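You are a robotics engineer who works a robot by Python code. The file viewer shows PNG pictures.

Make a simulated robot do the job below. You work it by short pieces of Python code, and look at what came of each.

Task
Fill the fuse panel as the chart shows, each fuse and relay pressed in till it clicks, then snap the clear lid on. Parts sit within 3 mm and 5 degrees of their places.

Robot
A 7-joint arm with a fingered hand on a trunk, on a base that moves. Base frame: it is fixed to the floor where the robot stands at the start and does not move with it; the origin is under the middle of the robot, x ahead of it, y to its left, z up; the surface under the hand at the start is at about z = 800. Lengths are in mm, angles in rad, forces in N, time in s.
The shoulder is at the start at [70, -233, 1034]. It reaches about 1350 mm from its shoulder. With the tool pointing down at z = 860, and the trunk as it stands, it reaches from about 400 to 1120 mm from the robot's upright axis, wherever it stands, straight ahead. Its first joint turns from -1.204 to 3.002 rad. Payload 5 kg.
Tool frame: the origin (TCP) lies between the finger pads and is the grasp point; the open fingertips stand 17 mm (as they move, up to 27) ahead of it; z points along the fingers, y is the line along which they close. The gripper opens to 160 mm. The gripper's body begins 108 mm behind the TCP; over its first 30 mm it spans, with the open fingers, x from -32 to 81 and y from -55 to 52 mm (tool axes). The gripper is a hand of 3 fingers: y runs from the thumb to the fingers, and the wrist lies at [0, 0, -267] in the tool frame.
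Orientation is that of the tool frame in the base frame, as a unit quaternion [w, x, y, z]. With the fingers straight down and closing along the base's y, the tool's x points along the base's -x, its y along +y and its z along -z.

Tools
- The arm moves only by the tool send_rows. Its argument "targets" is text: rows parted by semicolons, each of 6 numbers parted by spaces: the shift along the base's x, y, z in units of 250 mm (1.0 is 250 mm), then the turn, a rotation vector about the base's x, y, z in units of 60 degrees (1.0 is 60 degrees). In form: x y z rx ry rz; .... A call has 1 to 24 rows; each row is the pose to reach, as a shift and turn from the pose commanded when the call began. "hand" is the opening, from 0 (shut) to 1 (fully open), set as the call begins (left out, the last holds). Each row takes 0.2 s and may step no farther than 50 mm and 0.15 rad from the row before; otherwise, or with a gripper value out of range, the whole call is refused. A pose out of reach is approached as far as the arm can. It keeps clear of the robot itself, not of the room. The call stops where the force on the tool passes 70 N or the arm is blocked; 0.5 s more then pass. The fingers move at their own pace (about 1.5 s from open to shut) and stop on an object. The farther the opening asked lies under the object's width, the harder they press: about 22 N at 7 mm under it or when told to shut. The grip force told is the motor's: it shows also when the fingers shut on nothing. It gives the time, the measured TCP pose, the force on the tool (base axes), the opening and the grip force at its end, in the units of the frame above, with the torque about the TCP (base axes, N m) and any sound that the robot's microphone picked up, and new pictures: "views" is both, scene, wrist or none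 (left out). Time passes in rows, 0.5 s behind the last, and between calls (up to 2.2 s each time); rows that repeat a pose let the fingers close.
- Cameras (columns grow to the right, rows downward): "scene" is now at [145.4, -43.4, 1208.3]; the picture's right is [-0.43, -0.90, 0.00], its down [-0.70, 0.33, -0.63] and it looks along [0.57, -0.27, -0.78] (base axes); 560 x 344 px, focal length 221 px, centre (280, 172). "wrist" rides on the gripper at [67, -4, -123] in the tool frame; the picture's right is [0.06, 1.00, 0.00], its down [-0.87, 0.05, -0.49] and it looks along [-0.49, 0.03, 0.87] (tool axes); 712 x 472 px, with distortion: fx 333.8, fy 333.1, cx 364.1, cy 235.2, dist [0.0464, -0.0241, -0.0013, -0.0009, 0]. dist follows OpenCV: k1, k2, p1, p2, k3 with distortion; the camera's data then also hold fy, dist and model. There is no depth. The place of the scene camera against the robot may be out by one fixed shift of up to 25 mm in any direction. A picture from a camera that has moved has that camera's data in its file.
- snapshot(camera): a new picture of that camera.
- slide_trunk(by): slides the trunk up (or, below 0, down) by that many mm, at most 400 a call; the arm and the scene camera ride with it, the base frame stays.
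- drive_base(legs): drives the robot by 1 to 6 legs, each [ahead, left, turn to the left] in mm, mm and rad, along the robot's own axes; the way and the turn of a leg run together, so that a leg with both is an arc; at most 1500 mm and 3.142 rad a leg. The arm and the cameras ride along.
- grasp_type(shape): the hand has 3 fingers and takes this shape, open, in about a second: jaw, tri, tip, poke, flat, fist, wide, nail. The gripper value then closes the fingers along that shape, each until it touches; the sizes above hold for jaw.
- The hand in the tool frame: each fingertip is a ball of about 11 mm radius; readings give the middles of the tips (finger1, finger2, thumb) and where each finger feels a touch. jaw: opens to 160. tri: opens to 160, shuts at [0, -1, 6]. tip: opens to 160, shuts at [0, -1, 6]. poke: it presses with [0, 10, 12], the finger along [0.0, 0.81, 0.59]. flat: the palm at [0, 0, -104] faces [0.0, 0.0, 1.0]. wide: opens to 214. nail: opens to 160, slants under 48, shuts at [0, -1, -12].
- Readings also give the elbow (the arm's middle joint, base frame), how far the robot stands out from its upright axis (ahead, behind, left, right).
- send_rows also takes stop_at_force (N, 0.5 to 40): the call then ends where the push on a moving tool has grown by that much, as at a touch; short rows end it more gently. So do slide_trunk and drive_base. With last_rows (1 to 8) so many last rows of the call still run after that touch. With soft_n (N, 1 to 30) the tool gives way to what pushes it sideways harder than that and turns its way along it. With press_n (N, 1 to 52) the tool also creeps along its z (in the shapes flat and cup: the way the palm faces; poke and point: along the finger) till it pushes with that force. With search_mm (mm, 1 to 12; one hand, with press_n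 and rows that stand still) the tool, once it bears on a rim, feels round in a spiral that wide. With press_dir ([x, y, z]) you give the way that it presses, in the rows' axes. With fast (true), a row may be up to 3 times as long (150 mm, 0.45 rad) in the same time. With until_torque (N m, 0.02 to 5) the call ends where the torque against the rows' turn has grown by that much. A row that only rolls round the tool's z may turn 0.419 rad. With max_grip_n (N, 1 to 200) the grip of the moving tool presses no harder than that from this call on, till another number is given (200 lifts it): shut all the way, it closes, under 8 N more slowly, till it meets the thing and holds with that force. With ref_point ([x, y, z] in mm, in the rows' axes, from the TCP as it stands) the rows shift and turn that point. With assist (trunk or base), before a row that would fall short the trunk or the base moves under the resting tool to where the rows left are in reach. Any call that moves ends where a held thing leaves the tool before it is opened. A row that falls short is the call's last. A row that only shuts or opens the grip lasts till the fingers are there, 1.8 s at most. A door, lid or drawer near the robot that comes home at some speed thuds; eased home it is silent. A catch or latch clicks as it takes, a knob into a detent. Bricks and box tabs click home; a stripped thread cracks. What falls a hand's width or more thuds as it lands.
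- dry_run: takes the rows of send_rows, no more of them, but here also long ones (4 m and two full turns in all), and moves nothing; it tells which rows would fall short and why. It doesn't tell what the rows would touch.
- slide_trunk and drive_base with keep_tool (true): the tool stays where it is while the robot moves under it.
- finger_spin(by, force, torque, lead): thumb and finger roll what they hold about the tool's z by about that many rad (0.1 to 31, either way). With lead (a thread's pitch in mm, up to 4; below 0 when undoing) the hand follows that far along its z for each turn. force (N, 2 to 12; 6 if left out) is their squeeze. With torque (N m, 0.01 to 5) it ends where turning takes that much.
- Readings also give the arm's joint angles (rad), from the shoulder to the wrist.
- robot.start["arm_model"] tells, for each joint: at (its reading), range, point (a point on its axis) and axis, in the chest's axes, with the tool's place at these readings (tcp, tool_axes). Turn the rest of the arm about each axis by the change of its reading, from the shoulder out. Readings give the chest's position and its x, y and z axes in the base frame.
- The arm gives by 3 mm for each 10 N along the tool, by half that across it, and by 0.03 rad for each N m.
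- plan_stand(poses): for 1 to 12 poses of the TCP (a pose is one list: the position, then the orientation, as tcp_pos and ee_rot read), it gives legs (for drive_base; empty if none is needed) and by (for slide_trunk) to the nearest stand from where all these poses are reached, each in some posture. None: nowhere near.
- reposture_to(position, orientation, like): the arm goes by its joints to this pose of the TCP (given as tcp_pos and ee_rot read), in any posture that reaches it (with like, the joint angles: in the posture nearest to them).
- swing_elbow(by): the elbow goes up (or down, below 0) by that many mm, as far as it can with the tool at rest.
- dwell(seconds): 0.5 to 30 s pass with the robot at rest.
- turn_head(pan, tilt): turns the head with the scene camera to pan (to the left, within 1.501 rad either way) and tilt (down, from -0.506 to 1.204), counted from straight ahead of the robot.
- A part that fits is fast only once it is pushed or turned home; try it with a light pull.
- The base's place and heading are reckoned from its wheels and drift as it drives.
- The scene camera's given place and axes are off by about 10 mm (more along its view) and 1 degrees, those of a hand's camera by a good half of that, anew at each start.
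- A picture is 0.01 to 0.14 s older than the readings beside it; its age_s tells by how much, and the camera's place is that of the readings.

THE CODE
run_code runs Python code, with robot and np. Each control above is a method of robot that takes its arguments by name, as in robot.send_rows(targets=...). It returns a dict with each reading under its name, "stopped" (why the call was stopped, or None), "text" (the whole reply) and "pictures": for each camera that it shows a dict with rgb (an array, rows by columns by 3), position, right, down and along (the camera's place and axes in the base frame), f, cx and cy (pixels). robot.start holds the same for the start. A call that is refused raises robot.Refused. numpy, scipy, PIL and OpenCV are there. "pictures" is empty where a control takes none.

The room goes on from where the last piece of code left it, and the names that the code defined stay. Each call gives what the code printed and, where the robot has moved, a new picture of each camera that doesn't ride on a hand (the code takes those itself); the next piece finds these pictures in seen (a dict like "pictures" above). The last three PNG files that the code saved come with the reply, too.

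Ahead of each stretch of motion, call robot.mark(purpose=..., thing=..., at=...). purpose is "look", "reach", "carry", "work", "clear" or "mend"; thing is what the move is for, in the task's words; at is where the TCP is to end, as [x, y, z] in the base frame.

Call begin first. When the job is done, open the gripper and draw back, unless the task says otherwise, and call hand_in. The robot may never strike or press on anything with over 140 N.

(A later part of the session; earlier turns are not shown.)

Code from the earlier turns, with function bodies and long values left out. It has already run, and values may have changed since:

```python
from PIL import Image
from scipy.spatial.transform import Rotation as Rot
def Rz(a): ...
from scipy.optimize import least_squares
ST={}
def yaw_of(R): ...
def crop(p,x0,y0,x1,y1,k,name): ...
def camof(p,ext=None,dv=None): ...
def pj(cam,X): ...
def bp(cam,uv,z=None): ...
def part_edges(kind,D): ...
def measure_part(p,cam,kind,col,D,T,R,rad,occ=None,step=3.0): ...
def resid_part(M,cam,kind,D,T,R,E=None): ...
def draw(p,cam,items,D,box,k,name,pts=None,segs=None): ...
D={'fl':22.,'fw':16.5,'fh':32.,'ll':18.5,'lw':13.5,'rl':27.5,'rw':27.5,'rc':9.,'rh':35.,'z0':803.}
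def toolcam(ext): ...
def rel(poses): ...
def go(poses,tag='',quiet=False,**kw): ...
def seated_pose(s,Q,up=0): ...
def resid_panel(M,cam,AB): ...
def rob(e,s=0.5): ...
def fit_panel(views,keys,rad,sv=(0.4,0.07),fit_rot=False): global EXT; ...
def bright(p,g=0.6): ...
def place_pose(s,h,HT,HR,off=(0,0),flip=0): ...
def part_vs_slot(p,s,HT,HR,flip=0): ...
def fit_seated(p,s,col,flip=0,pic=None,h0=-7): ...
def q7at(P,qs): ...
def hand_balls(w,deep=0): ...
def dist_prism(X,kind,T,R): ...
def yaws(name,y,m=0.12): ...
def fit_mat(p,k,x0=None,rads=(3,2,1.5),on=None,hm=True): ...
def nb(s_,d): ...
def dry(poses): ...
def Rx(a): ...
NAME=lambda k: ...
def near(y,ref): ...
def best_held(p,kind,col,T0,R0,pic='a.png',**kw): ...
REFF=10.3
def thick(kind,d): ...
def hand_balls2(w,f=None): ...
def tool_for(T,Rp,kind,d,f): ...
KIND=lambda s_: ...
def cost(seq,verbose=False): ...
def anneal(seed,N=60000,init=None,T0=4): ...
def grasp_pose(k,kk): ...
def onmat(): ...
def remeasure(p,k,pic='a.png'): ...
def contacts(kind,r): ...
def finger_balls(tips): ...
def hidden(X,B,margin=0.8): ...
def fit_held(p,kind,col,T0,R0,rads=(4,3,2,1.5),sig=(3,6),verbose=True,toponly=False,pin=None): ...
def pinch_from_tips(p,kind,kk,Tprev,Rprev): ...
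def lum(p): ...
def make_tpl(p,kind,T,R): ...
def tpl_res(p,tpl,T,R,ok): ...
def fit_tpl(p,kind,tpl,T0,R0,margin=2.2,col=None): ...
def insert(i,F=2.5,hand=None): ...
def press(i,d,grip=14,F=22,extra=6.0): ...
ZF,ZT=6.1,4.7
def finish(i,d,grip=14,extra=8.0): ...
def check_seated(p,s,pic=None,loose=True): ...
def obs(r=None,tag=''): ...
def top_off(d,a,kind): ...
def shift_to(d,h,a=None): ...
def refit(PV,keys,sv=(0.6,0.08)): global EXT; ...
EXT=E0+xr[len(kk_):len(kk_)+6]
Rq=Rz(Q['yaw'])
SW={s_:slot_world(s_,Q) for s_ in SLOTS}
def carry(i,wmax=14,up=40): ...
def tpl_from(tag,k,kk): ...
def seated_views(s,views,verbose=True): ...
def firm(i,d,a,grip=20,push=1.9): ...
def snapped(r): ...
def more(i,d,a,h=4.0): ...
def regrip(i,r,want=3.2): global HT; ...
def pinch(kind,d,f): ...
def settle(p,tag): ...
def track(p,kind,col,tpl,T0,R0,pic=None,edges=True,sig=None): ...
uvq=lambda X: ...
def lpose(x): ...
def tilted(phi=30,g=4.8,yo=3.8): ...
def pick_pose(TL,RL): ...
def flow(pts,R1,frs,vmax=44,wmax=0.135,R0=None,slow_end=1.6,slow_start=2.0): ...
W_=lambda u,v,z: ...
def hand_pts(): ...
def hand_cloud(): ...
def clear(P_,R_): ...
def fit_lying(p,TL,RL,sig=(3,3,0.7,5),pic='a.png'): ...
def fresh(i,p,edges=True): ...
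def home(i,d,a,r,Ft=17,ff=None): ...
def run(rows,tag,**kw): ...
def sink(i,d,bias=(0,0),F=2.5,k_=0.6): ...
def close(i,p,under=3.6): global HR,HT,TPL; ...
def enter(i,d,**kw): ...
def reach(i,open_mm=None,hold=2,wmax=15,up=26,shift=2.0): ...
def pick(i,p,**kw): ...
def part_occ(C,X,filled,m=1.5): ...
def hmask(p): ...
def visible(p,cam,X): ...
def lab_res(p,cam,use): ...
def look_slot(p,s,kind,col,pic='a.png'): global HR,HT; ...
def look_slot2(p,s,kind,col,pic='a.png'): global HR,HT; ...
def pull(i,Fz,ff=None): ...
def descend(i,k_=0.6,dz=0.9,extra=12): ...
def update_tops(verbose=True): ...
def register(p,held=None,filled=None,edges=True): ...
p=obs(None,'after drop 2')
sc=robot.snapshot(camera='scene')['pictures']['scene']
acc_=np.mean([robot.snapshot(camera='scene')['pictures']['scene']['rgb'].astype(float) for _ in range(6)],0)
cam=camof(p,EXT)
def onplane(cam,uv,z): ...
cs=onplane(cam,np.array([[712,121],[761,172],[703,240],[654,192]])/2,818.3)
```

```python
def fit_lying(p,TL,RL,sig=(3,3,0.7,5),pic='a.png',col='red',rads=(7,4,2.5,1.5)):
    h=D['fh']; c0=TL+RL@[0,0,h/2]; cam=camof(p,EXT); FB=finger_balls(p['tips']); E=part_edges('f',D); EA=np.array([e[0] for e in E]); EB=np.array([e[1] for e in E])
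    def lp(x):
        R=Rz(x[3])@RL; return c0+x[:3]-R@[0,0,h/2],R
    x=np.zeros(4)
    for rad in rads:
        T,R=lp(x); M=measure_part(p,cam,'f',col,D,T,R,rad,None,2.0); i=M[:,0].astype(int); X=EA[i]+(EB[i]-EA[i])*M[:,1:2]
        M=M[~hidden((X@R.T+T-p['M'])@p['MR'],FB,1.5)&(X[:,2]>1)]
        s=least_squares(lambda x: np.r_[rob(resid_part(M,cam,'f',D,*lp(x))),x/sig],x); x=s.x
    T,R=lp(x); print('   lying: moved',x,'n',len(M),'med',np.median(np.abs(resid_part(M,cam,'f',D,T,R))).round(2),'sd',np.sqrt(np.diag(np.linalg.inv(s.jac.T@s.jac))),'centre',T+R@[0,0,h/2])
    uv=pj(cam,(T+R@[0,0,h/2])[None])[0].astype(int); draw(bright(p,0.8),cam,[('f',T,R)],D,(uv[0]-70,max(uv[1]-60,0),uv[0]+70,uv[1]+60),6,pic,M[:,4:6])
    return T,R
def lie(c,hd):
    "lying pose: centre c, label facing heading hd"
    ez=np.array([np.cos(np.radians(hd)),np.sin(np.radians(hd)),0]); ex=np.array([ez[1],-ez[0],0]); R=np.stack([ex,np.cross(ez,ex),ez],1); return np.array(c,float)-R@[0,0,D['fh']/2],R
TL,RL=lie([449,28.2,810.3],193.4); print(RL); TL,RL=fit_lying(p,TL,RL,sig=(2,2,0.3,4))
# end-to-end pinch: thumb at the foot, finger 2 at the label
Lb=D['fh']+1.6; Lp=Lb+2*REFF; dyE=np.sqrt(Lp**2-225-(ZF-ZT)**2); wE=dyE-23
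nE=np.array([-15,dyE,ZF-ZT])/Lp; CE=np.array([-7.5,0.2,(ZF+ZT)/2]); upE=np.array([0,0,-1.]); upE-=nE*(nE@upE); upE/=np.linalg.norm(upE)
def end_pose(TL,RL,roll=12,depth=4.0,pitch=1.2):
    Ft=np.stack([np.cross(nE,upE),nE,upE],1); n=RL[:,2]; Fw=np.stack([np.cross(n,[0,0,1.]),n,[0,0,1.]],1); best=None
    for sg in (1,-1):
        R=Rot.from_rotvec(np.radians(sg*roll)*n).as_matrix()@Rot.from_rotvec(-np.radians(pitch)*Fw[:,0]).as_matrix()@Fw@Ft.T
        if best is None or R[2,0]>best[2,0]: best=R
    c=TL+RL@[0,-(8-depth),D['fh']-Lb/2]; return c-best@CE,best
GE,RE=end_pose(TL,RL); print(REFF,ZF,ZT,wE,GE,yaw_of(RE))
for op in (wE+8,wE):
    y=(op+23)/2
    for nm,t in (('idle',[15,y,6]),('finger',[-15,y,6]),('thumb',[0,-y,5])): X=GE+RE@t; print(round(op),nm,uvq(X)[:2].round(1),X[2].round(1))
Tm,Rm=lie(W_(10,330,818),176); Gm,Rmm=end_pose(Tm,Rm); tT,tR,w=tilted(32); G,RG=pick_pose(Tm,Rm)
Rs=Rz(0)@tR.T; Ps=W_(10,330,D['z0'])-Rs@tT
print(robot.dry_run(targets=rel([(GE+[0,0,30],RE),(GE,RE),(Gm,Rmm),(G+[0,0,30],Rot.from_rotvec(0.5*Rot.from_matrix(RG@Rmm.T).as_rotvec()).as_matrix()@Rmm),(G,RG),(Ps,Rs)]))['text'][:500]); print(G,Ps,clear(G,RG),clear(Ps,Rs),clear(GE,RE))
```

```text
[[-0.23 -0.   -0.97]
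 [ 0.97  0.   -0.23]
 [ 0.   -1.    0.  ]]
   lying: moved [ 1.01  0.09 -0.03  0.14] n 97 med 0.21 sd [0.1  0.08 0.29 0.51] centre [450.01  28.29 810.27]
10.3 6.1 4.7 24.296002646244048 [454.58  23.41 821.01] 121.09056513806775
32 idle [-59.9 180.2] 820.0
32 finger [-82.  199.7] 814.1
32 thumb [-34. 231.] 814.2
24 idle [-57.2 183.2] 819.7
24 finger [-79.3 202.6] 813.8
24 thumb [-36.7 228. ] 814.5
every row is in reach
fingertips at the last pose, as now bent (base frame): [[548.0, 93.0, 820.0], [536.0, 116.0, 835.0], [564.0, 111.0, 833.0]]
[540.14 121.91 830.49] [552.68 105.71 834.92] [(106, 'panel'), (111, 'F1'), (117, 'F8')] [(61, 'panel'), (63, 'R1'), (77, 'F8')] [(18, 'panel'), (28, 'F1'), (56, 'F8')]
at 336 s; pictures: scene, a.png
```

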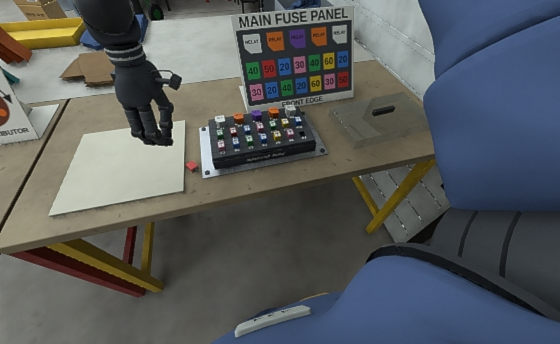

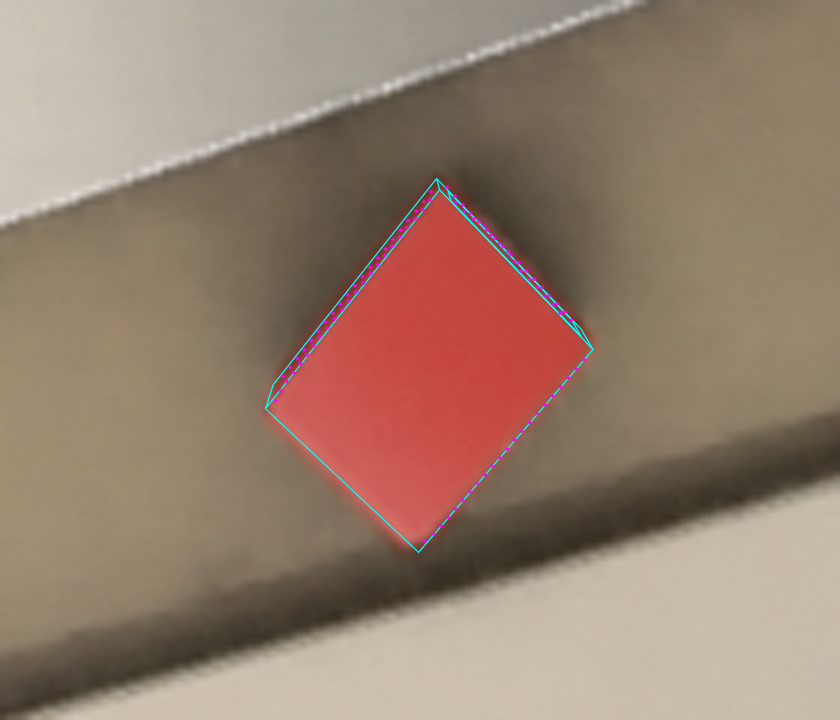

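```python
Lb=D['fh']+0.9; Lp=Lb+2*REFF; dyE=np.sqrt(Lp**2-225-(ZF-ZT)**2); wE=dyE-23; nE=np.array([-15,dyE,ZF-ZT])/Lp; upE=np.array([0,0,-1.]); upE-=nE*(nE@upE); upE/=np.linalg.norm(upE)
GE,RE=end_pose(TL,RL); GE=GE+RL[:,2]*1.2-RL[:,0]*1.0
FBw=finger_balls([[15,26.8,6],[-15,26.8,6],[0,-26.8,5]]); U=(FBw[:,:3]@RE.T+GE-SW['F11'])@Rq
print('finger to panel',(np.linalg.norm(np.maximum(np.c_[np.abs(U[:,0]-3)-88,np.abs(U[:,1])-153,U[:,2]],0),axis=1)-FBw[:,3]).min())
P0=ST['M'].copy(); Hv=GE+[0,0,30]
robot.mark(purpose='mend',thing='fallen red fuse (reach for it)',at=GE.tolist()); ST['yaw_next']=121
rows=flow([P0,P0*0.6+Hv*0.4+[0,0,10],Hv+[0,0,16],Hv],RE,[0,0.5,0.95,1],slow_start=1,slow_end=3.5,wmax=0.14)
r,p=run(rows,'reach rB2',hand=(wE+7)/160,max_grip_n=8); T_,R_=fit_lying(p,TL,RL,sig=(2,2,0.6,3)); Image.fromarray(p['rgb']).save('b.png')
```

```text
finger to panel 4.7810594233796735
reach rB2 10 rows, step 18 mm 0.13 rad
t=338.2 tcp_pos=[454.7, 19.0, 851.0] force=[0.1, -0.4, -0.4] ft_torque=[-0.01, 0.03, 0.04] gripper_width=29.8 finger_force=0.0 stopped=None yaw=121.5 tilt= [  2.22 -11.43] q= [2.173, 0.168, -2.15, 2.089, -1.107, 0.29, -0.438] | joints allow a turn about the tool's z of: [3.491, -2.618]
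   M [453.73  18.3  851.38] yaw 121.43 tilt [  2.19 -11.29] err [ 0.4  -3.8   0.37] tips [[13.8, 25.9, 6.5], [-14.4, 26.1, 6.2], [-0.3, -27.3, 4.6]]
   lying: moved [-0.73  1.19  0.08 -0.2 ] n 98 med 0.07 sd [0.17 0.12 0.49 0.4 ] centre [449.28  29.48 810.35]
at 338 s; pictures: scene, a.png, b.png
```

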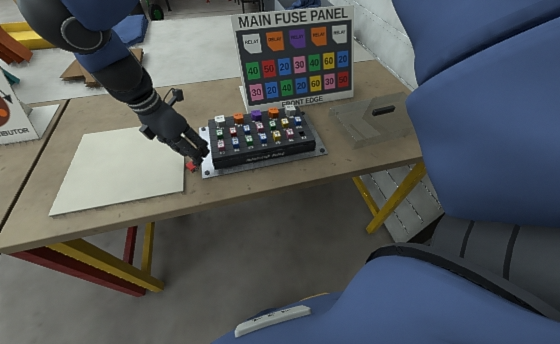

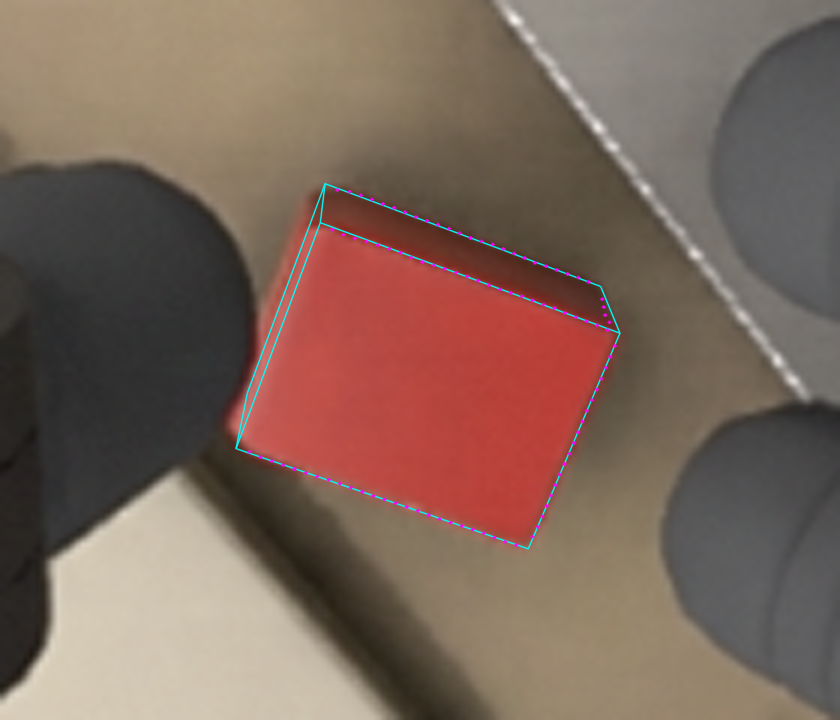

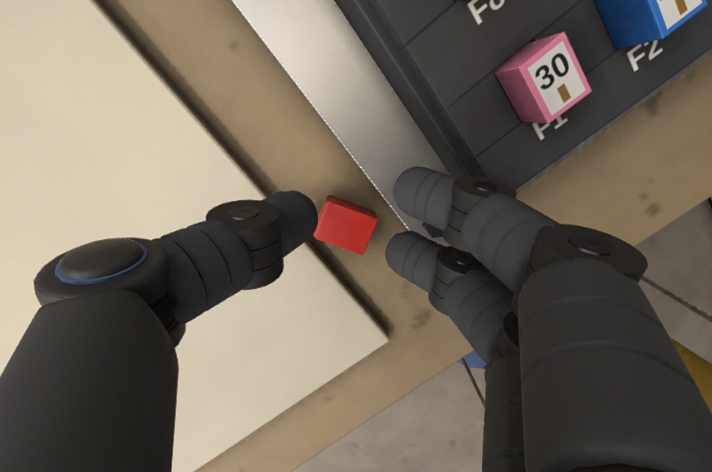

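```python
TL,RL=T_,R_; Lb=D['fh']+1.3; Rk=ST['MR'].copy(); tips=np.array(ST['r']['fingertips']); mid=(tips[1]+tips[2])/2
c=TL+RL@[-0.8,-(8-4.0),D['fh']-Lb/2+0.5]; GE=c-Rk@mid; tgt=GE+0.65*ST['err']; h=ST['M'][2]-GE[2]; print(GE,h)
r,p=go([(tgt+[0,0,h*f],Rk) for f in (0.6,0.3,0.1,0)],'at rB2',stop_at_force=3)
T_,R_=fit_lying(p,TL,RL,sig=(2,2,0.5,4))
print('tips in part',[(R_.T@(ST['MR']@t+ST['M']-T_)).round(1) for t in np.array(r['fingertips'])])
```

```text
[452.7   23.36 821.06] 30.312286567635738
t=339.9 tcp_pos=[452.2, 24.0, 822.3] force=[-0.4, -1.8, 2.5] ft_torque=[0.03, -0.06, -0.02] gripper_width=29.5 finger_force=0.1 stopped=None yaw=121.2 tilt= [  2.3  -11.24] q= [2.128, 0.15, -2.162, 2.084, -1.098, 0.243, -0.419] | touch: [-, -, [-7.5, -33.4, 11.5]] / joints allow a turn about the tool's z of: [3.491, -2.618]
   M [451.83  23.49 823.58] yaw 121.31 tilt [  2.4  -11.19] err [-1.12  2.6   2.52] tips [[13.8, 25.9, 6.5], [-14.4, 26.1, 6.2], [-0.3, -26.5, 3.3]]
   lying: moved [-0.88 -0.1   0.27  0.03] n 115 med 0.11 sd [0.14 0.09 0.38 0.33] centre [448.4   29.38 810.63]
tips in part [array([-28.5, -10.9,  32.1]), array([-2.2, -5.9, 41. ]), array([  1.1,  -7.9, -13.4])]
at 340 s; pictures: scene, a.png
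```

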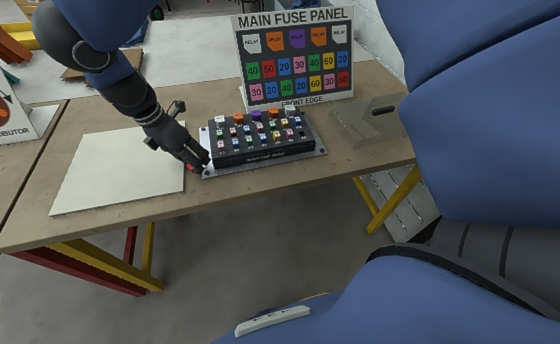

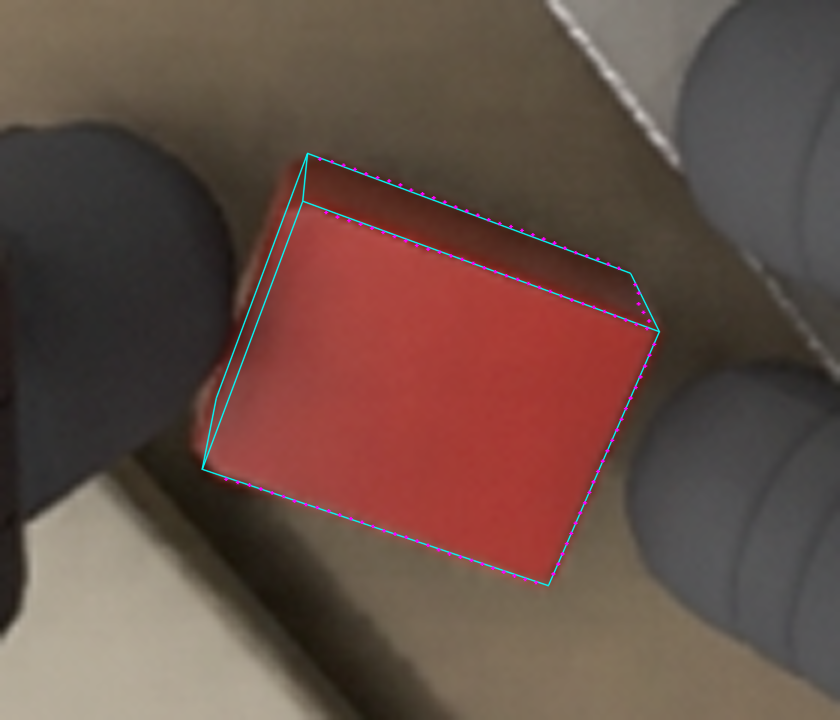

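```python
TL,RL=T_,R_; P0=ST['M'].copy(); R0=ST['MR'].copy(); cw=P0+R0@mid
rows=[]
for f in (0.6,1):
    Rk=Rz(-6.5*f)@R0; rows.append((cw+Rq@[0,-0.8*f,0]-Rk@mid,Rk))
r,p=go(rows,'at rB2')
T_,R_=fit_lying(p,TL,RL,sig=(2,2,0.5,4))
print('tips in part',[(R_.T@(ST['MR']@t+ST['M']-T_)).round(1) for t in np.array(r['fingertips'])])
```

```text
t=340.7 tcp_pos=[452.0, 22.1, 822.7] force=[0.4, 0.1, 0.2] ft_torque=[0.0, -0.01, -0.01] gripper_width=29.1 finger_force=0.0 stopped=None yaw=115.0 tilt= [  1.08 -11.24] q= [2.124, 0.155, -2.162, 2.077, -1.1, 0.265, -0.321] | touch: [-, -, [-7.2, -30.8, 19.2]] / joints allow a turn about the tool's z of: [3.316, -2.793]
   M [450.64  21.21 822.81] yaw 115.03 tilt [  1.03 -11.25] err [-0.32 -1.21 -0.77] tips [[13.8, 25.9, 6.5], [-14.4, 26.1, 6.2], [0.1, -28.1, 4.7]]
   lying: moved [ 0.57 -1.32  0.16 -0.03] n 117 med 0.13 sd [0.13 0.1  0.37 0.32] centre [448.96  28.06 810.79]
tips in part [array([-26.7,  -9.9,  36.4]), array([ 0.4, -5. , 42.3]), array([ -2.6,  -5.6, -13.7])]
at 341 s; pictures: scene, a.png
```

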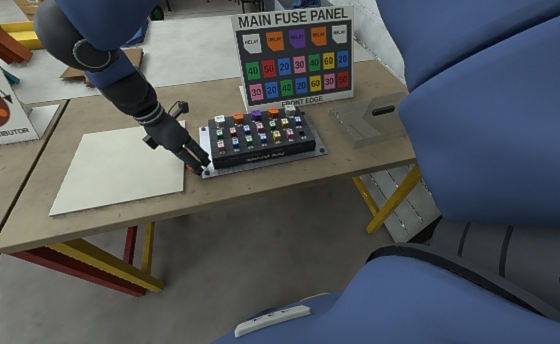

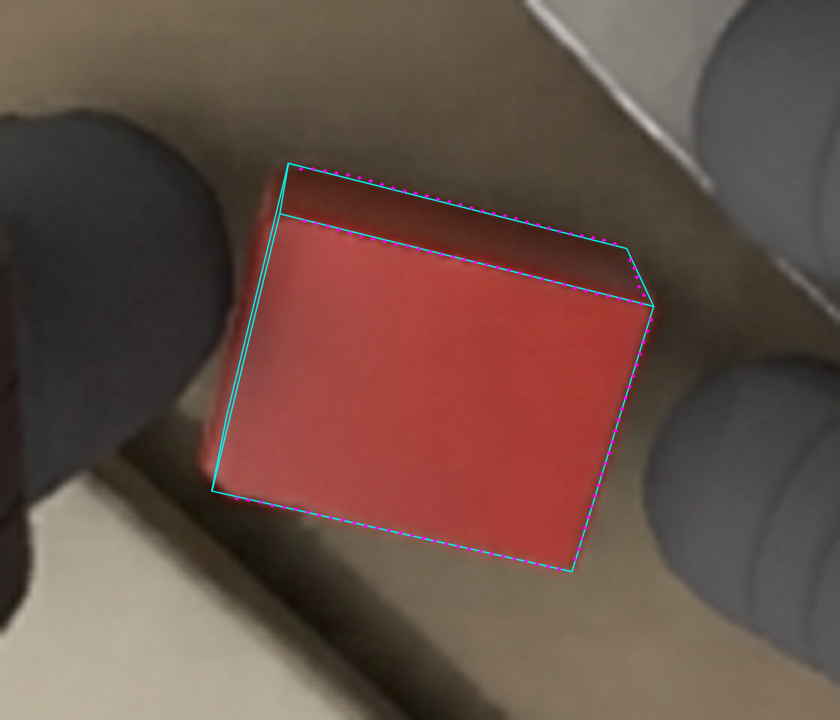

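```python
TL,RL=T_,R_; Tp,Rp=p['MR'].T@(TL-p['M']),p['MR'].T@RL; P0=ST['M'].copy(); R0=ST['MR'].copy()
r,p=go([(P0-[0,0,1.3]-RL[:,2]*0.6,R0)]*3,'grip rB2',hand=(wE-3.6)/160,max_grip_n=6)
HT,HR,M=fit_held(p,'f','red',Tp,Rp,sig=(1.5,3),rads=(5,3,1.5))
print('tips in part',[(HR.T@(t-HT)).round(1) for t in np.array(r['fingertips'])])
draw(bright(p,0.8),toolcam(EXT),[('f',HT,HR)],D,(270,130,430,280),6,'a.png',M[:,4:6])
```

```text
t=341.5 tcp_pos=[452.4, 23.4, 820.7] force=[0.8, -0.6, 2.7] ft_torque=[0.03, -0.02, 0.03] gripper_width=23.7 finger_force=5.9 stopped=None yaw=115.0 tilt= [  1.08 -11.24] q= [2.122, 0.152, -2.162, 2.073, -1.1, 0.264, -0.323] | mean force: [0.7, -0.24, 2.63] / touch: [-, [-14.5, 16.2, 7.8], [-3.3, -15.8, 8.8]] / joints allow a turn about the tool's z of: [3.316, -2.793]
   M [451.59  23.22 820.77] yaw 115.00 tilt [  1.1  -11.16] err [ 0.36  1.88 -0.74] tips [[15.4, 19.2, 4.5], [-15.4, 23.2, 6.2], [0.3, -22.5, 4.4]]
   held: sd [0.28 0.14 0.51 1.18 0.44 0.66] n 119 med 0.15 grip centre [-11.21   9.92   9.32] axis [-15.33  55.  ] spin -165.3
tips in part [array([-26.8, -10. ,  25.2]), array([ 1.2, -4.1, 37.4]), array([ -2. ,  -2.4, -10.8])]
at 342 s; pictures: scene, a.png
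```

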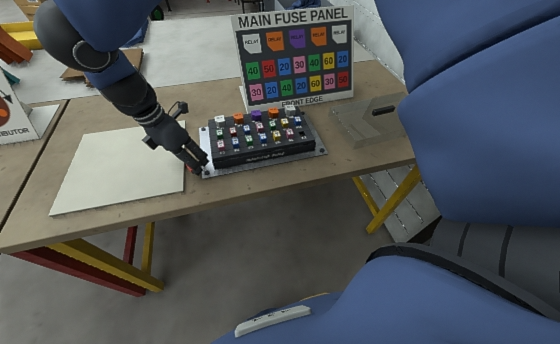

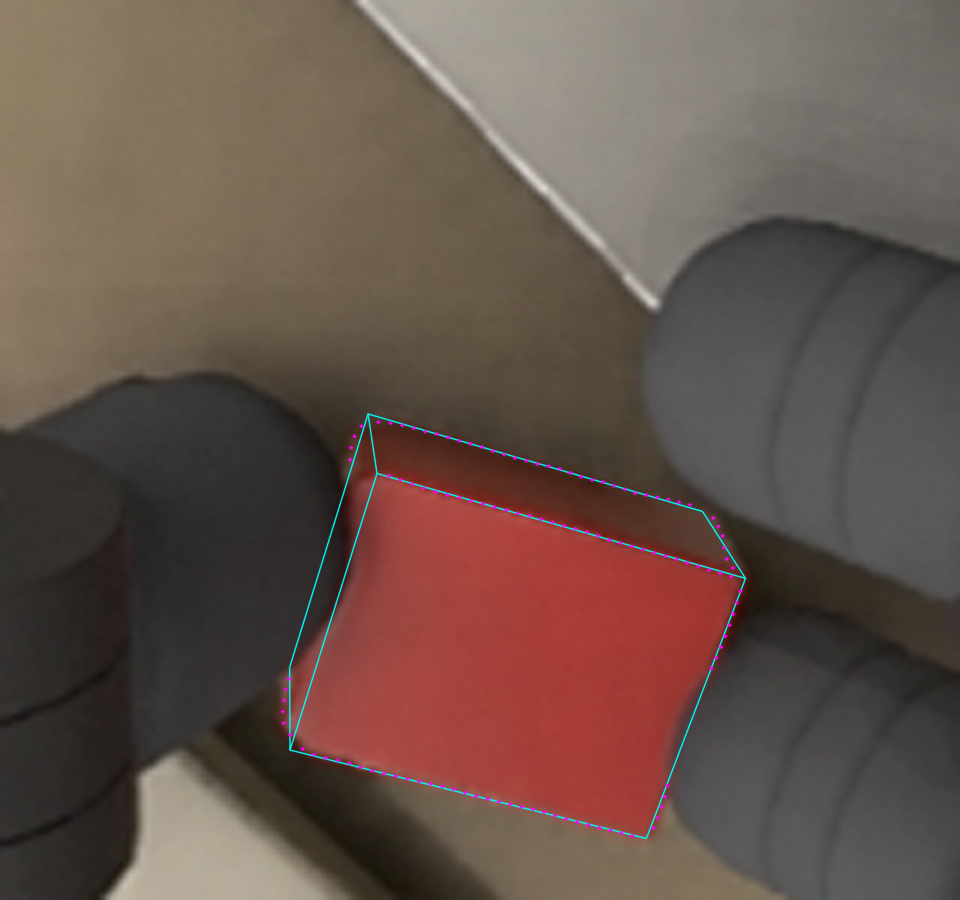

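```python
T_,R_=fit_lying(p,TL,RL,sig=(2,2,0.3,4)); HT,HR=ST['MR'].T@(T_-ST['M']),ST['MR'].T@R_
cz=(T_+R_@[0,0,D['fh']/2])[2]; Tm,Rm=lie(W_(-30,305,cz+7.8),182); R1_=Rm@HR.T; P1=Tm-R1_@HT+[0,0,0.8]; P0=ST['M'].copy()
rows=flow([P0,P0+[0,0,15],P0*0.5+P1*0.5+[0,0,15],P1+[0,0,7],P1],R1_,[0,0,0.5,1,1],vmax=30,slow_start=3,slow_end=6)
robot.mark(purpose='mend',thing='fallen red fuse (out of the gap onto the mat)',at=P1.tolist()); ST['yaw_next']=104
r,p=run(rows,'lay rB'); TL,RL=fit_lying(p,Tm,Rm,sig=(2,2,1,4)); print('tips in part',[(RL.T@(ST['MR']@t+ST['M']-TL)).round(1) for t in np.array(r['fingertips'])])
```

```text
lying: moved [-1.45  0.97  0.   -2.05] n 101 med 0.22 sd [0.15 0.08 0.27 0.36] centre [447.52  29.04 810.79]
lay rB 6 rows, step 26 mm 0.04 rad
t=343.1 tcp_pos=[507.7, 100.4, 829.8] force=[-0.4, 1.9, 2.3] ft_torque=[0.06, 0.0, 0.0] gripper_width=22.9 finger_force=2.9 stopped=None yaw=105.7 tilt= [ -0.65 -11.24] q= [2.084, 0.028, -2.124, 1.848, -1.14, 0.38, -0.239] | touch: [-, [-13.0, 14.3, 6.5], [-4.2, -19.0, 11.4]] / joints allow a turn about the tool's z of: [3.316, -2.967]
   M [506.58  99.29 829.72] yaw 105.93 tilt [ -0.7  -11.35] err [-0.56 -0.38  0.35] tips [[14.7, 20.9, 5.0], [-14.1, 23.3, 7.6], [0.2, -22.6, 5.0]]
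   lying: moved [-0.33 -0.18 -0.27 -0.  ] n 104 med 0.32 sd [0.18 0.17 0.52 0.38] centre [503.73 105.89 818.32]
tips in part [array([-26.6, -10.6,  27.9]), array([-0.2, -2.9, 37.3]), array([ -2.6,  -5. , -10.8])]
at 343 s; pictures: scene, a.png
```

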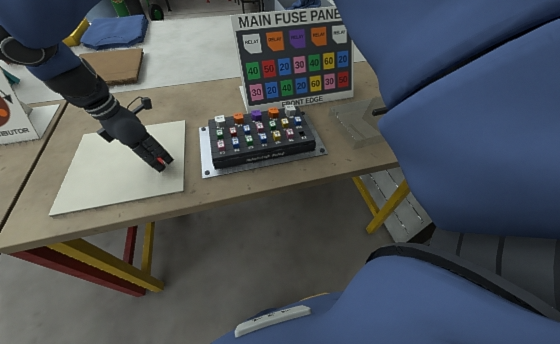

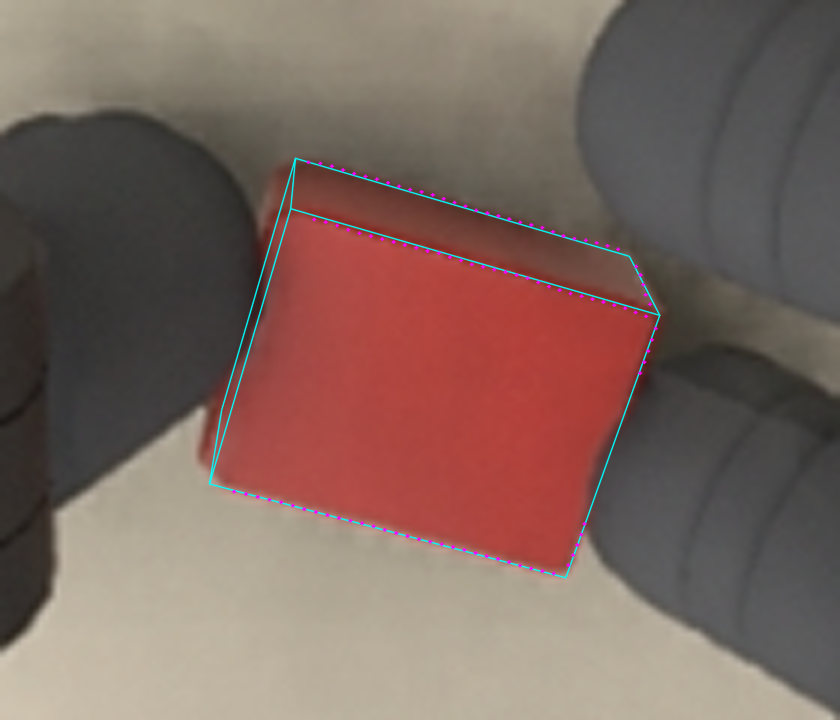

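```python
tT,tR,w=tilted(32); G,RG=pick_pose(TL,RL); Hv=G-RG[:,2]*18+[0,0,17]; P0=ST['M'].copy()
rows=[(P0,ST['MR'].copy())]*2+flow([P0,P0+[0,0,22],(P0+Hv)/2+[0,0,24],Hv],RG,[0,0.03,0.55,1],slow_start=3,slow_end=1,wmax=0.14)
low=min(((finger_balls([[15,26,6],[-15,26,6],[0,-26,5]])[:,:3]@R_.T+P_)[:,2].min()-13 for P_,R_ in rows[4:])); print('lowest fingertip',low,len(rows))
print(robot.dry_run(targets=rel(rows+[(G,RG)]))['text'][:300])
robot.mark(purpose='mend',thing='fallen red fuse (pinch its label end)',at=G.tolist()); ST['yaw_next']=200
assert low>828
r,p=run(rows,'reach rB3',hand=29/160); T_,R_=fit_lying(p,TL,RL,sig=(3,3,0.5,5))
```

```text
lowest fingertip 833.4093305840881 16
every row is in reach
fingertips at the last pose, as now bent (base frame): [[511.0, 95.0, 845.0], [498.0, 81.0, 821.0], [495.0, 130.0, 820.0]]
reach rB3 16 rows, step 20 mm 0.14 rad
t=347.2 tcp_pos=[478.6, 109.9, 855.7] force=[0.3, -0.1, 0.8] ft_torque=[0.0, 0.01, 0.02] gripper_width=29.2 finger_force=0.0 stopped=None yaw=-158.6 tilt= [48.7  -0.08] q= [2.206, -0.351, -2.309, 2.381, -1.388, -0.759, -0.78] | joints allow a turn about the tool's z of: [3.84, -0.349]
   M [478.13 109.27 856.55] yaw -158.58 tilt [48.58  0.04] err [-0.49  0.62 -0.8 ] tips [[15.3, 24.0, 6.5], [-15.2, 24.6, 6.4], [0.1, -26.7, 5.2]]
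   lying: moved [-0.86  0.54  0.07  1.17] n 77 med 0.33 sd [0.35 0.11 0.44 0.6 ] centre [502.87 106.43 818.39]
at 347 s; pictures: scene, a.png
```

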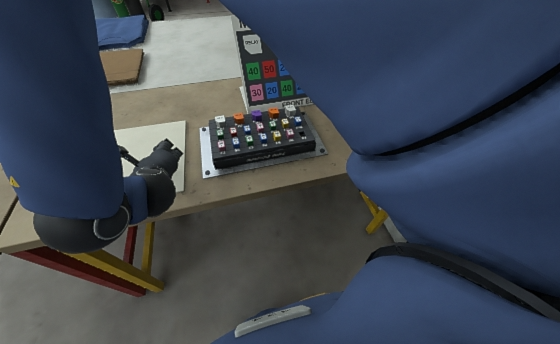

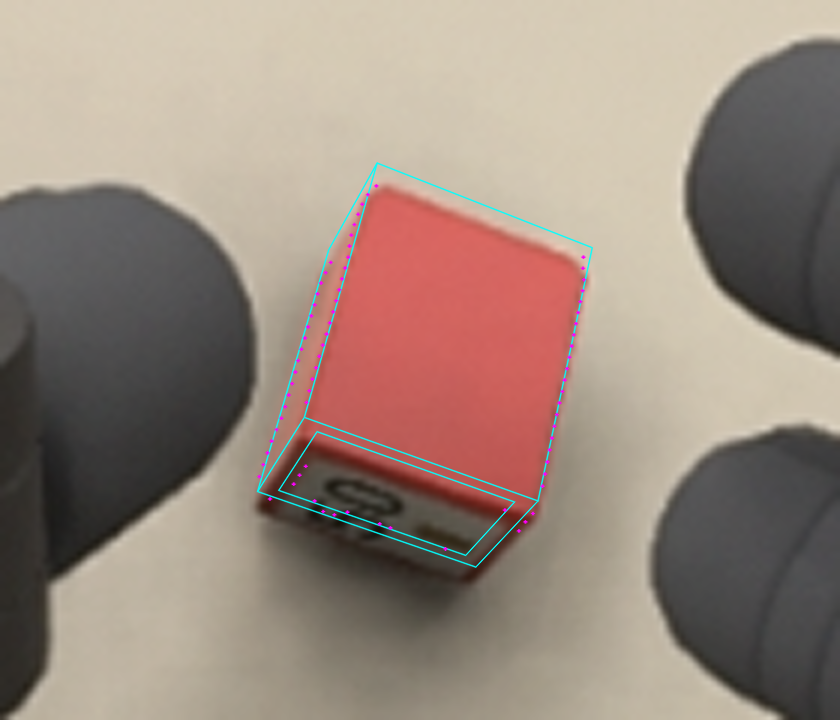

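```python
T_,R_=fit_lying(p,T_+R_[:,2]*2.3,R_,sig=(2,2,0.5,4),rads=(2.5,2,1.5))
```

```text
lying: moved [-0.12  0.03  0.09  0.05] n 106 med 0.25 sd [0.25 0.1  0.43 0.45] centre [500.46 106.33 818.48]
at 347 s; pictures: a.png
```

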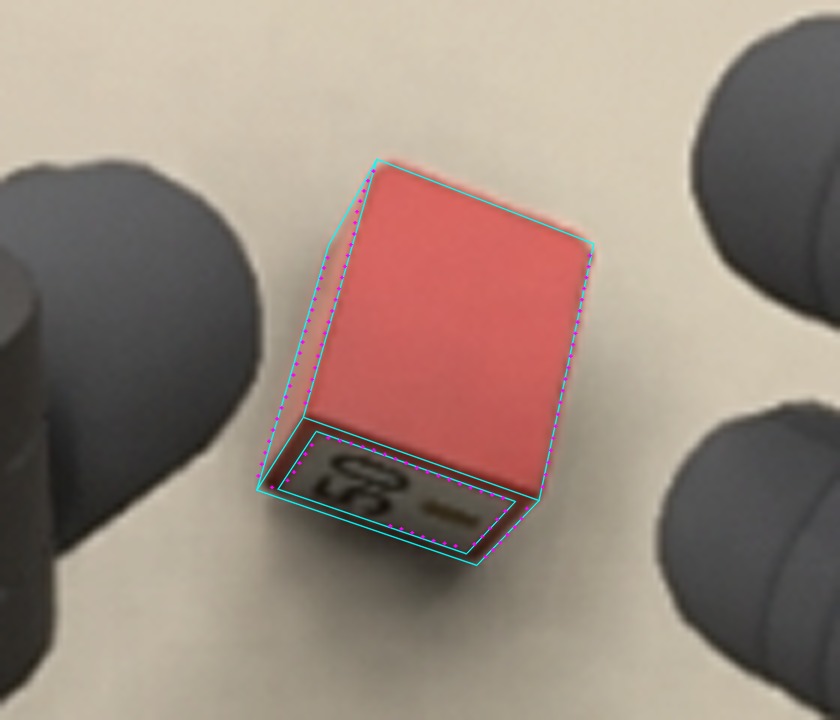

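```python
TL,RL=T_,R_; G,RG=pick_pose(TL,RL); print('attitude off',np.degrees(Rot.from_matrix(RG@ST['MR'].T).as_rotvec()))
gl=np.array([0,-3.8,D['fh']-4.8]); C_=tT+tR@gl; Rk=ST['MR'].copy(); G=TL+RL@gl-Rk@C_+[0,0,1.0]+0.3*ST['err']
P0=ST['M'].copy(); md=G-Rk[:,2]*5+[0,0,7]
r,p=go([(P0+(md-P0)*0.45,Rk),(P0+(md-P0)*0.85,Rk),(md*0.6+G*0.4,Rk),(G,Rk)],'at rB3')
T_,R_=fit_lying(p,TL,RL,sig=(2,2,0.5,3),rads=(4,2.5,1.5))
print('tips in part',[(R_.T@(ST['MR']@t+ST['M']-T_)-[0,0,D['fh']]).round(1) for t in np.array(r['fingertips'])])
```

```text
attitude off [-0.6  -0.04  1.3 ]
t=348.4 tcp_pos=[492.9, 108.5, 832.9] force=[-0.4, 0.0, 3.5] ft_torque=[0.06, -0.03, 0.03] gripper_width=29.2 finger_force=0.1 stopped=None yaw=-158.5 tilt= [48.78 -0.1 ] q= [2.154, -0.36, -2.356, 2.337, -1.381, -0.803, -0.796] | touch: [-, -, [-6.5, -28.5, 18.1]] / joints allow a turn about the tool's z of: [3.84, -0.524]
   M [491.99 107.96 832.67] yaw -158.39 tilt [48.76 -0.04] err [ 1.5  -0.97  0.67] tips [[15.3, 24.0, 6.5], [-15.2, 24.6, 6.4], [-0.2, -25.6, 4.9]]
   lying: moved [-0.   -0.52 -0.24  0.41] n 138 med 0.22 sd [0.2  0.09 0.37 0.34] centre [500.46 105.81 818.24]
tips in part [array([-15.1, -30.7, -21.9]), array([-25.9,  -6.8,  -6.4]), array([26.4, -3.7, -6. ])]
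at 348 s; pictures: scene, a.png
```

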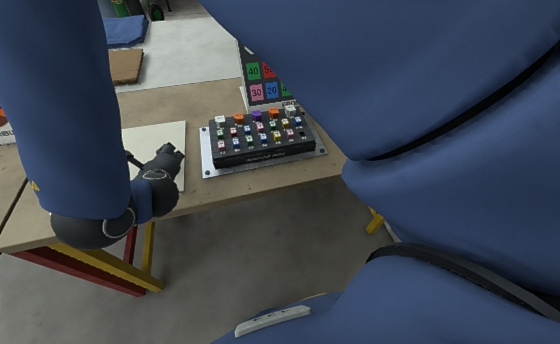

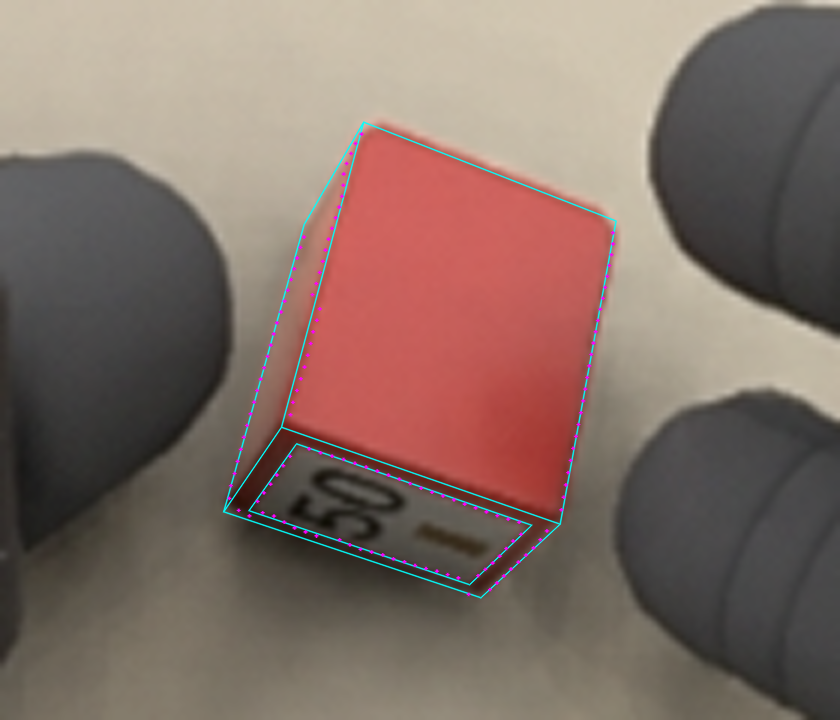

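```python
TL,RL=T_,R_; Tp,Rp=p['MR'].T@(TL-p['M']),p['MR'].T@RL; M0,R0=ST['M'].copy(),ST['MR'].copy(); sh=RL@[0,0.3,2.0]
r,p=go([(M0+sh,R0)]*3,'grip rB3',hand=(w-3.6)/160,max_grip_n=8)
HT,HR,M=fit_held(p,'f','red',ST['MR'].T@(TL-ST['M']),Rp,sig=(2,4),rads=(4,2.5,1.5),pin=(90,-1)); contacts('f',r)
draw(bright(p,0.8),toolcam(EXT),[('f',HT,HR)],D,(270,130,430,280),6,'a.png',M[:,4:6])
```

```text
t=349.4 tcp_pos=[490.1, 109.8, 831.9] force=[-0.5, 0.3, -0.3] ft_torque=[0.02, 0.0, 0.01] gripper_width=17.5 finger_force=4.7 stopped=None yaw=-158.4 tilt= [48.79 -0.14] q= [2.154, -0.367, -2.356, 2.339, -1.386, -0.799, -0.787] | mean force: [0.48, 0.29, 0.61] / touch: [-, [-12.2, 10.8, 6.1], [-3.8, -10.5, 4.6]] / joints allow a turn about the tool's z of: [3.84, -0.524]
   M [489.7  108.54 832.11] yaw -158.36 tilt [48.77 -0.11] err [-0.29  0.71 -0.26] tips [[14.8, 16.1, 5.6], [-15.5, 19.3, 6.3], [-0.2, -19.8, 3.5]]
   held: sd [0.33 0.09 0.55 0.61 0.64 0.52] n 125 med 0.22 grip centre [-10.91  -1.99   5.75] axis [-28.21 -10.73] spin -68.7
   tips in part frame (z from top) [[-7.5, -26.1, -19.5], [-21.5, -2.7, -5.8], [20.5, -4.1, -3.6]] lean in world [-57.29  -0.36]
at 349 s; pictures: scene, a.png
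```

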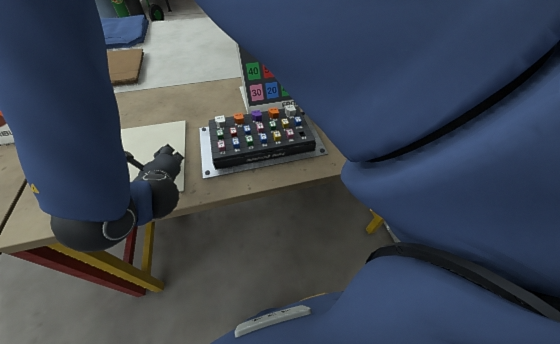

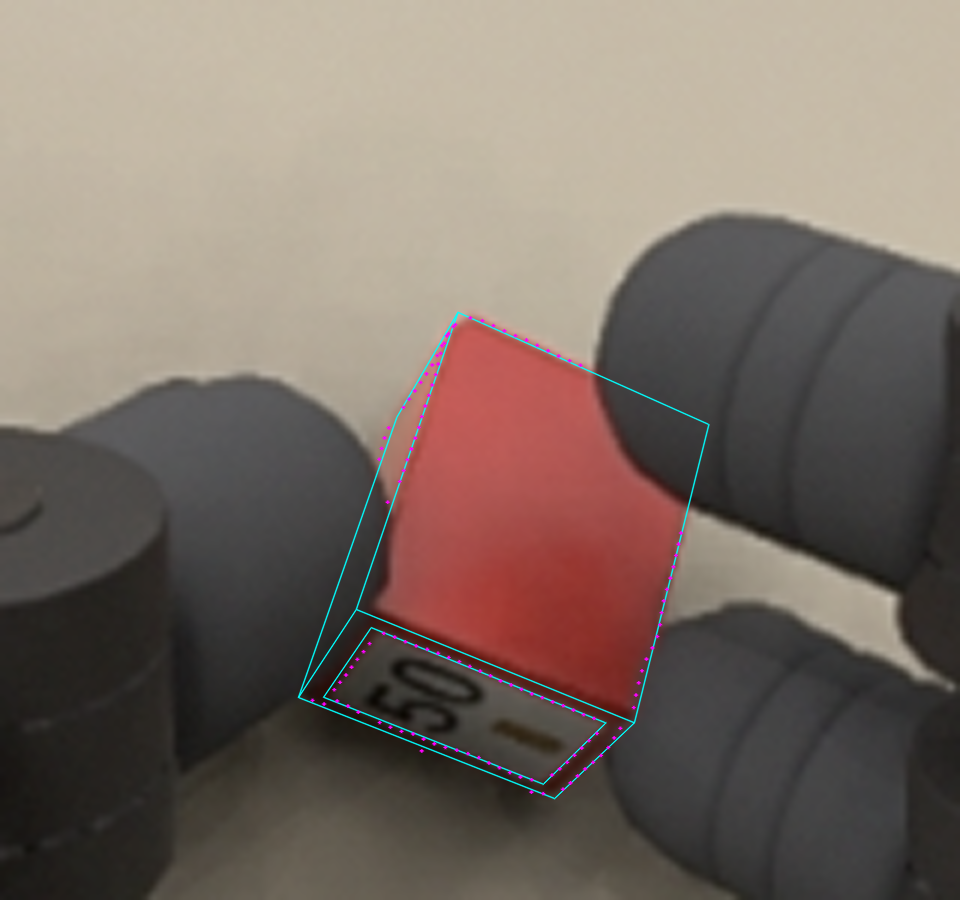

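```python
spot=W_(-25,315,D['z0']); pyaw=5; Rs=Rz(pyaw)@HR.T; Ps=spot-Rs@HT; P0=ST['M'].copy(); print(Ps,yaw_of(Rs),clear(Ps,Rs))
rows=flow([P0,P0+[0,0,14],(P0+Ps)/2+[0,0,26],Ps+[0,0,18],Ps+[0,0,7]],Rs,[0,0.06,0.55,0.98,1],slow_start=3,slow_end=3)
cor=np.array([[x,y,z] for x in (-11,11) for y in (-8,8) for z in (-1.5,27.4)])@HR.T+HT
print([round((cor@R_.T+P_)[:,2].min()) for P_,R_ in rows]); print(robot.dry_run(targets=rel(rows+[(Ps,Rs)]))['text'][:200])
robot.mark(purpose='mend',thing='fallen red fuse (stand it upright on the mat)',at=Ps.tolist()); ST['yaw_next']=117
r,p=run(rows,'carry rB3',hand=0.0,max_grip_n=8); assert not r['stopped']
HT,HR,M=fit_held(p,'f','red',HT,HR,sig=(2,6),rads=(6,4,2.5,1.5),pin=(90,-1)); contacts('f',r)
draw(bright(p,0.8),toolcam(EXT),[('f',HT,HR)],D,(270,130,430,280),6,'a.png',M[:,4:6]); print('bottom',ST['M']+ST['MR']@HT)
```

```text
[514.98 102.11 834.43] 116.40103646764261 [(51, 'panel'), (54, 'R1'), (59, 'F8')]
[823, 824, 825, 825, 825, 825, 825, 825, 825, 825, 825, 826, 826, 827, 828, 817]
every row is in reach
fingertips at the last pose, as now bent (base frame): [[507.0, 87.0, 819.0], [492.0, 109.0, 832.0], [533.0, 112.0, 834.0]]
carry rB3 16 rows, step 13 mm 0.13 rad
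t=352.1 tcp_pos=[504.4, 104.3, 860.2] force=[0.9, -0.4, 0.0] ft_torque=[-0.03, 0.01, 0.01] gripper_width=0.0 finger_force=4.0 stopped=stopped in row 12: the held thing left the tool; the commanded pose is now the measured one yaw=147.2 tilt= [14.33  8.55] q= [2.075, 0.297, -2.033, 2.117, -0.946, -0.012, -0.888] | joints allow a turn about the tool's z of: [4.014, -2.094] / stopped in row 12: the held thing left the tool; the commanded pose is now the measured one
   M [503.51 102.7  860.09] yaw 147.38 tilt [14.22  8.49] err [-11.47   0.59  18.66] tips [[14.8, 10.0, 5.7], [-14.6, 9.3, 5.8], [-0.1, -10.6, 5.2]]
Traceback (most recent call last):
  File "code202", line 6, in <module>
    r,p=run(rows,'carry rB3',hand=0.0,max_grip_n=8); assert not r['stopped']
                                                            ^^^^^^^^^^^^^^^^
AssertionError
at 352 s; pictures: scene
```

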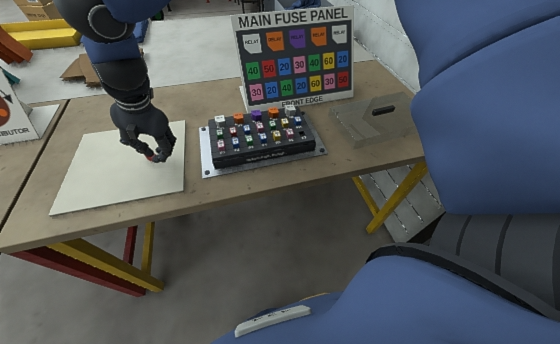

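```python
print(ST['r']['text'])
p=obs(None,'after drop 3'); Image.fromarray(p['rgb']).resize((1424,944),Image.BICUBIC).save('a.png')
sc=robot.snapshot(camera='scene')['pictures']['scene']; crop(sc,100,110,220,200,9,'b.png')
```

```text
t: 352.1
tcp_pos: [504.4, 104.3, 860.2]
ee_rot: [-0.108, 0.949, -0.279, 0.1]
force: [0.9, -0.4, 0.0]
ft_torque: [-0.03, 0.01, 0.01]
gripper_width: 0.0
finger_force: 4.0
shape: tip
fingertips: [[14.8, 10.0, 5.7], [-14.6, 9.3, 5.8], [-0.1, -10.6, 5.2]]
joint angles: [2.075, 0.297, -2.033, 2.117, -0.946, -0.012, -0.888]
elbow: [357.1, -327.1, 1393.3]
joints allow a turn about the tool's z of: [4.014, -2.094]
trunk travel left (down, up): [-537.0, 403.0]
robot x, y, heading: [-155.9, 97.3, -0.108]
stands out: [706.0, 280.0, 280.0, 456.0]
chest position: [-152.7, 94.9, 1146.0]
chest axes: [[0.9942, -0.1079, -0.004], [0.1079, 0.9942, 0.0014], [0.0038, -0.0018, 1.0]]
head pan, tilt: [-0.445, 0.888]
stopped in row 12: the held thing left the tool; the commanded pose is now the measured one
at 352 s; pictures: a.png, b.png
```

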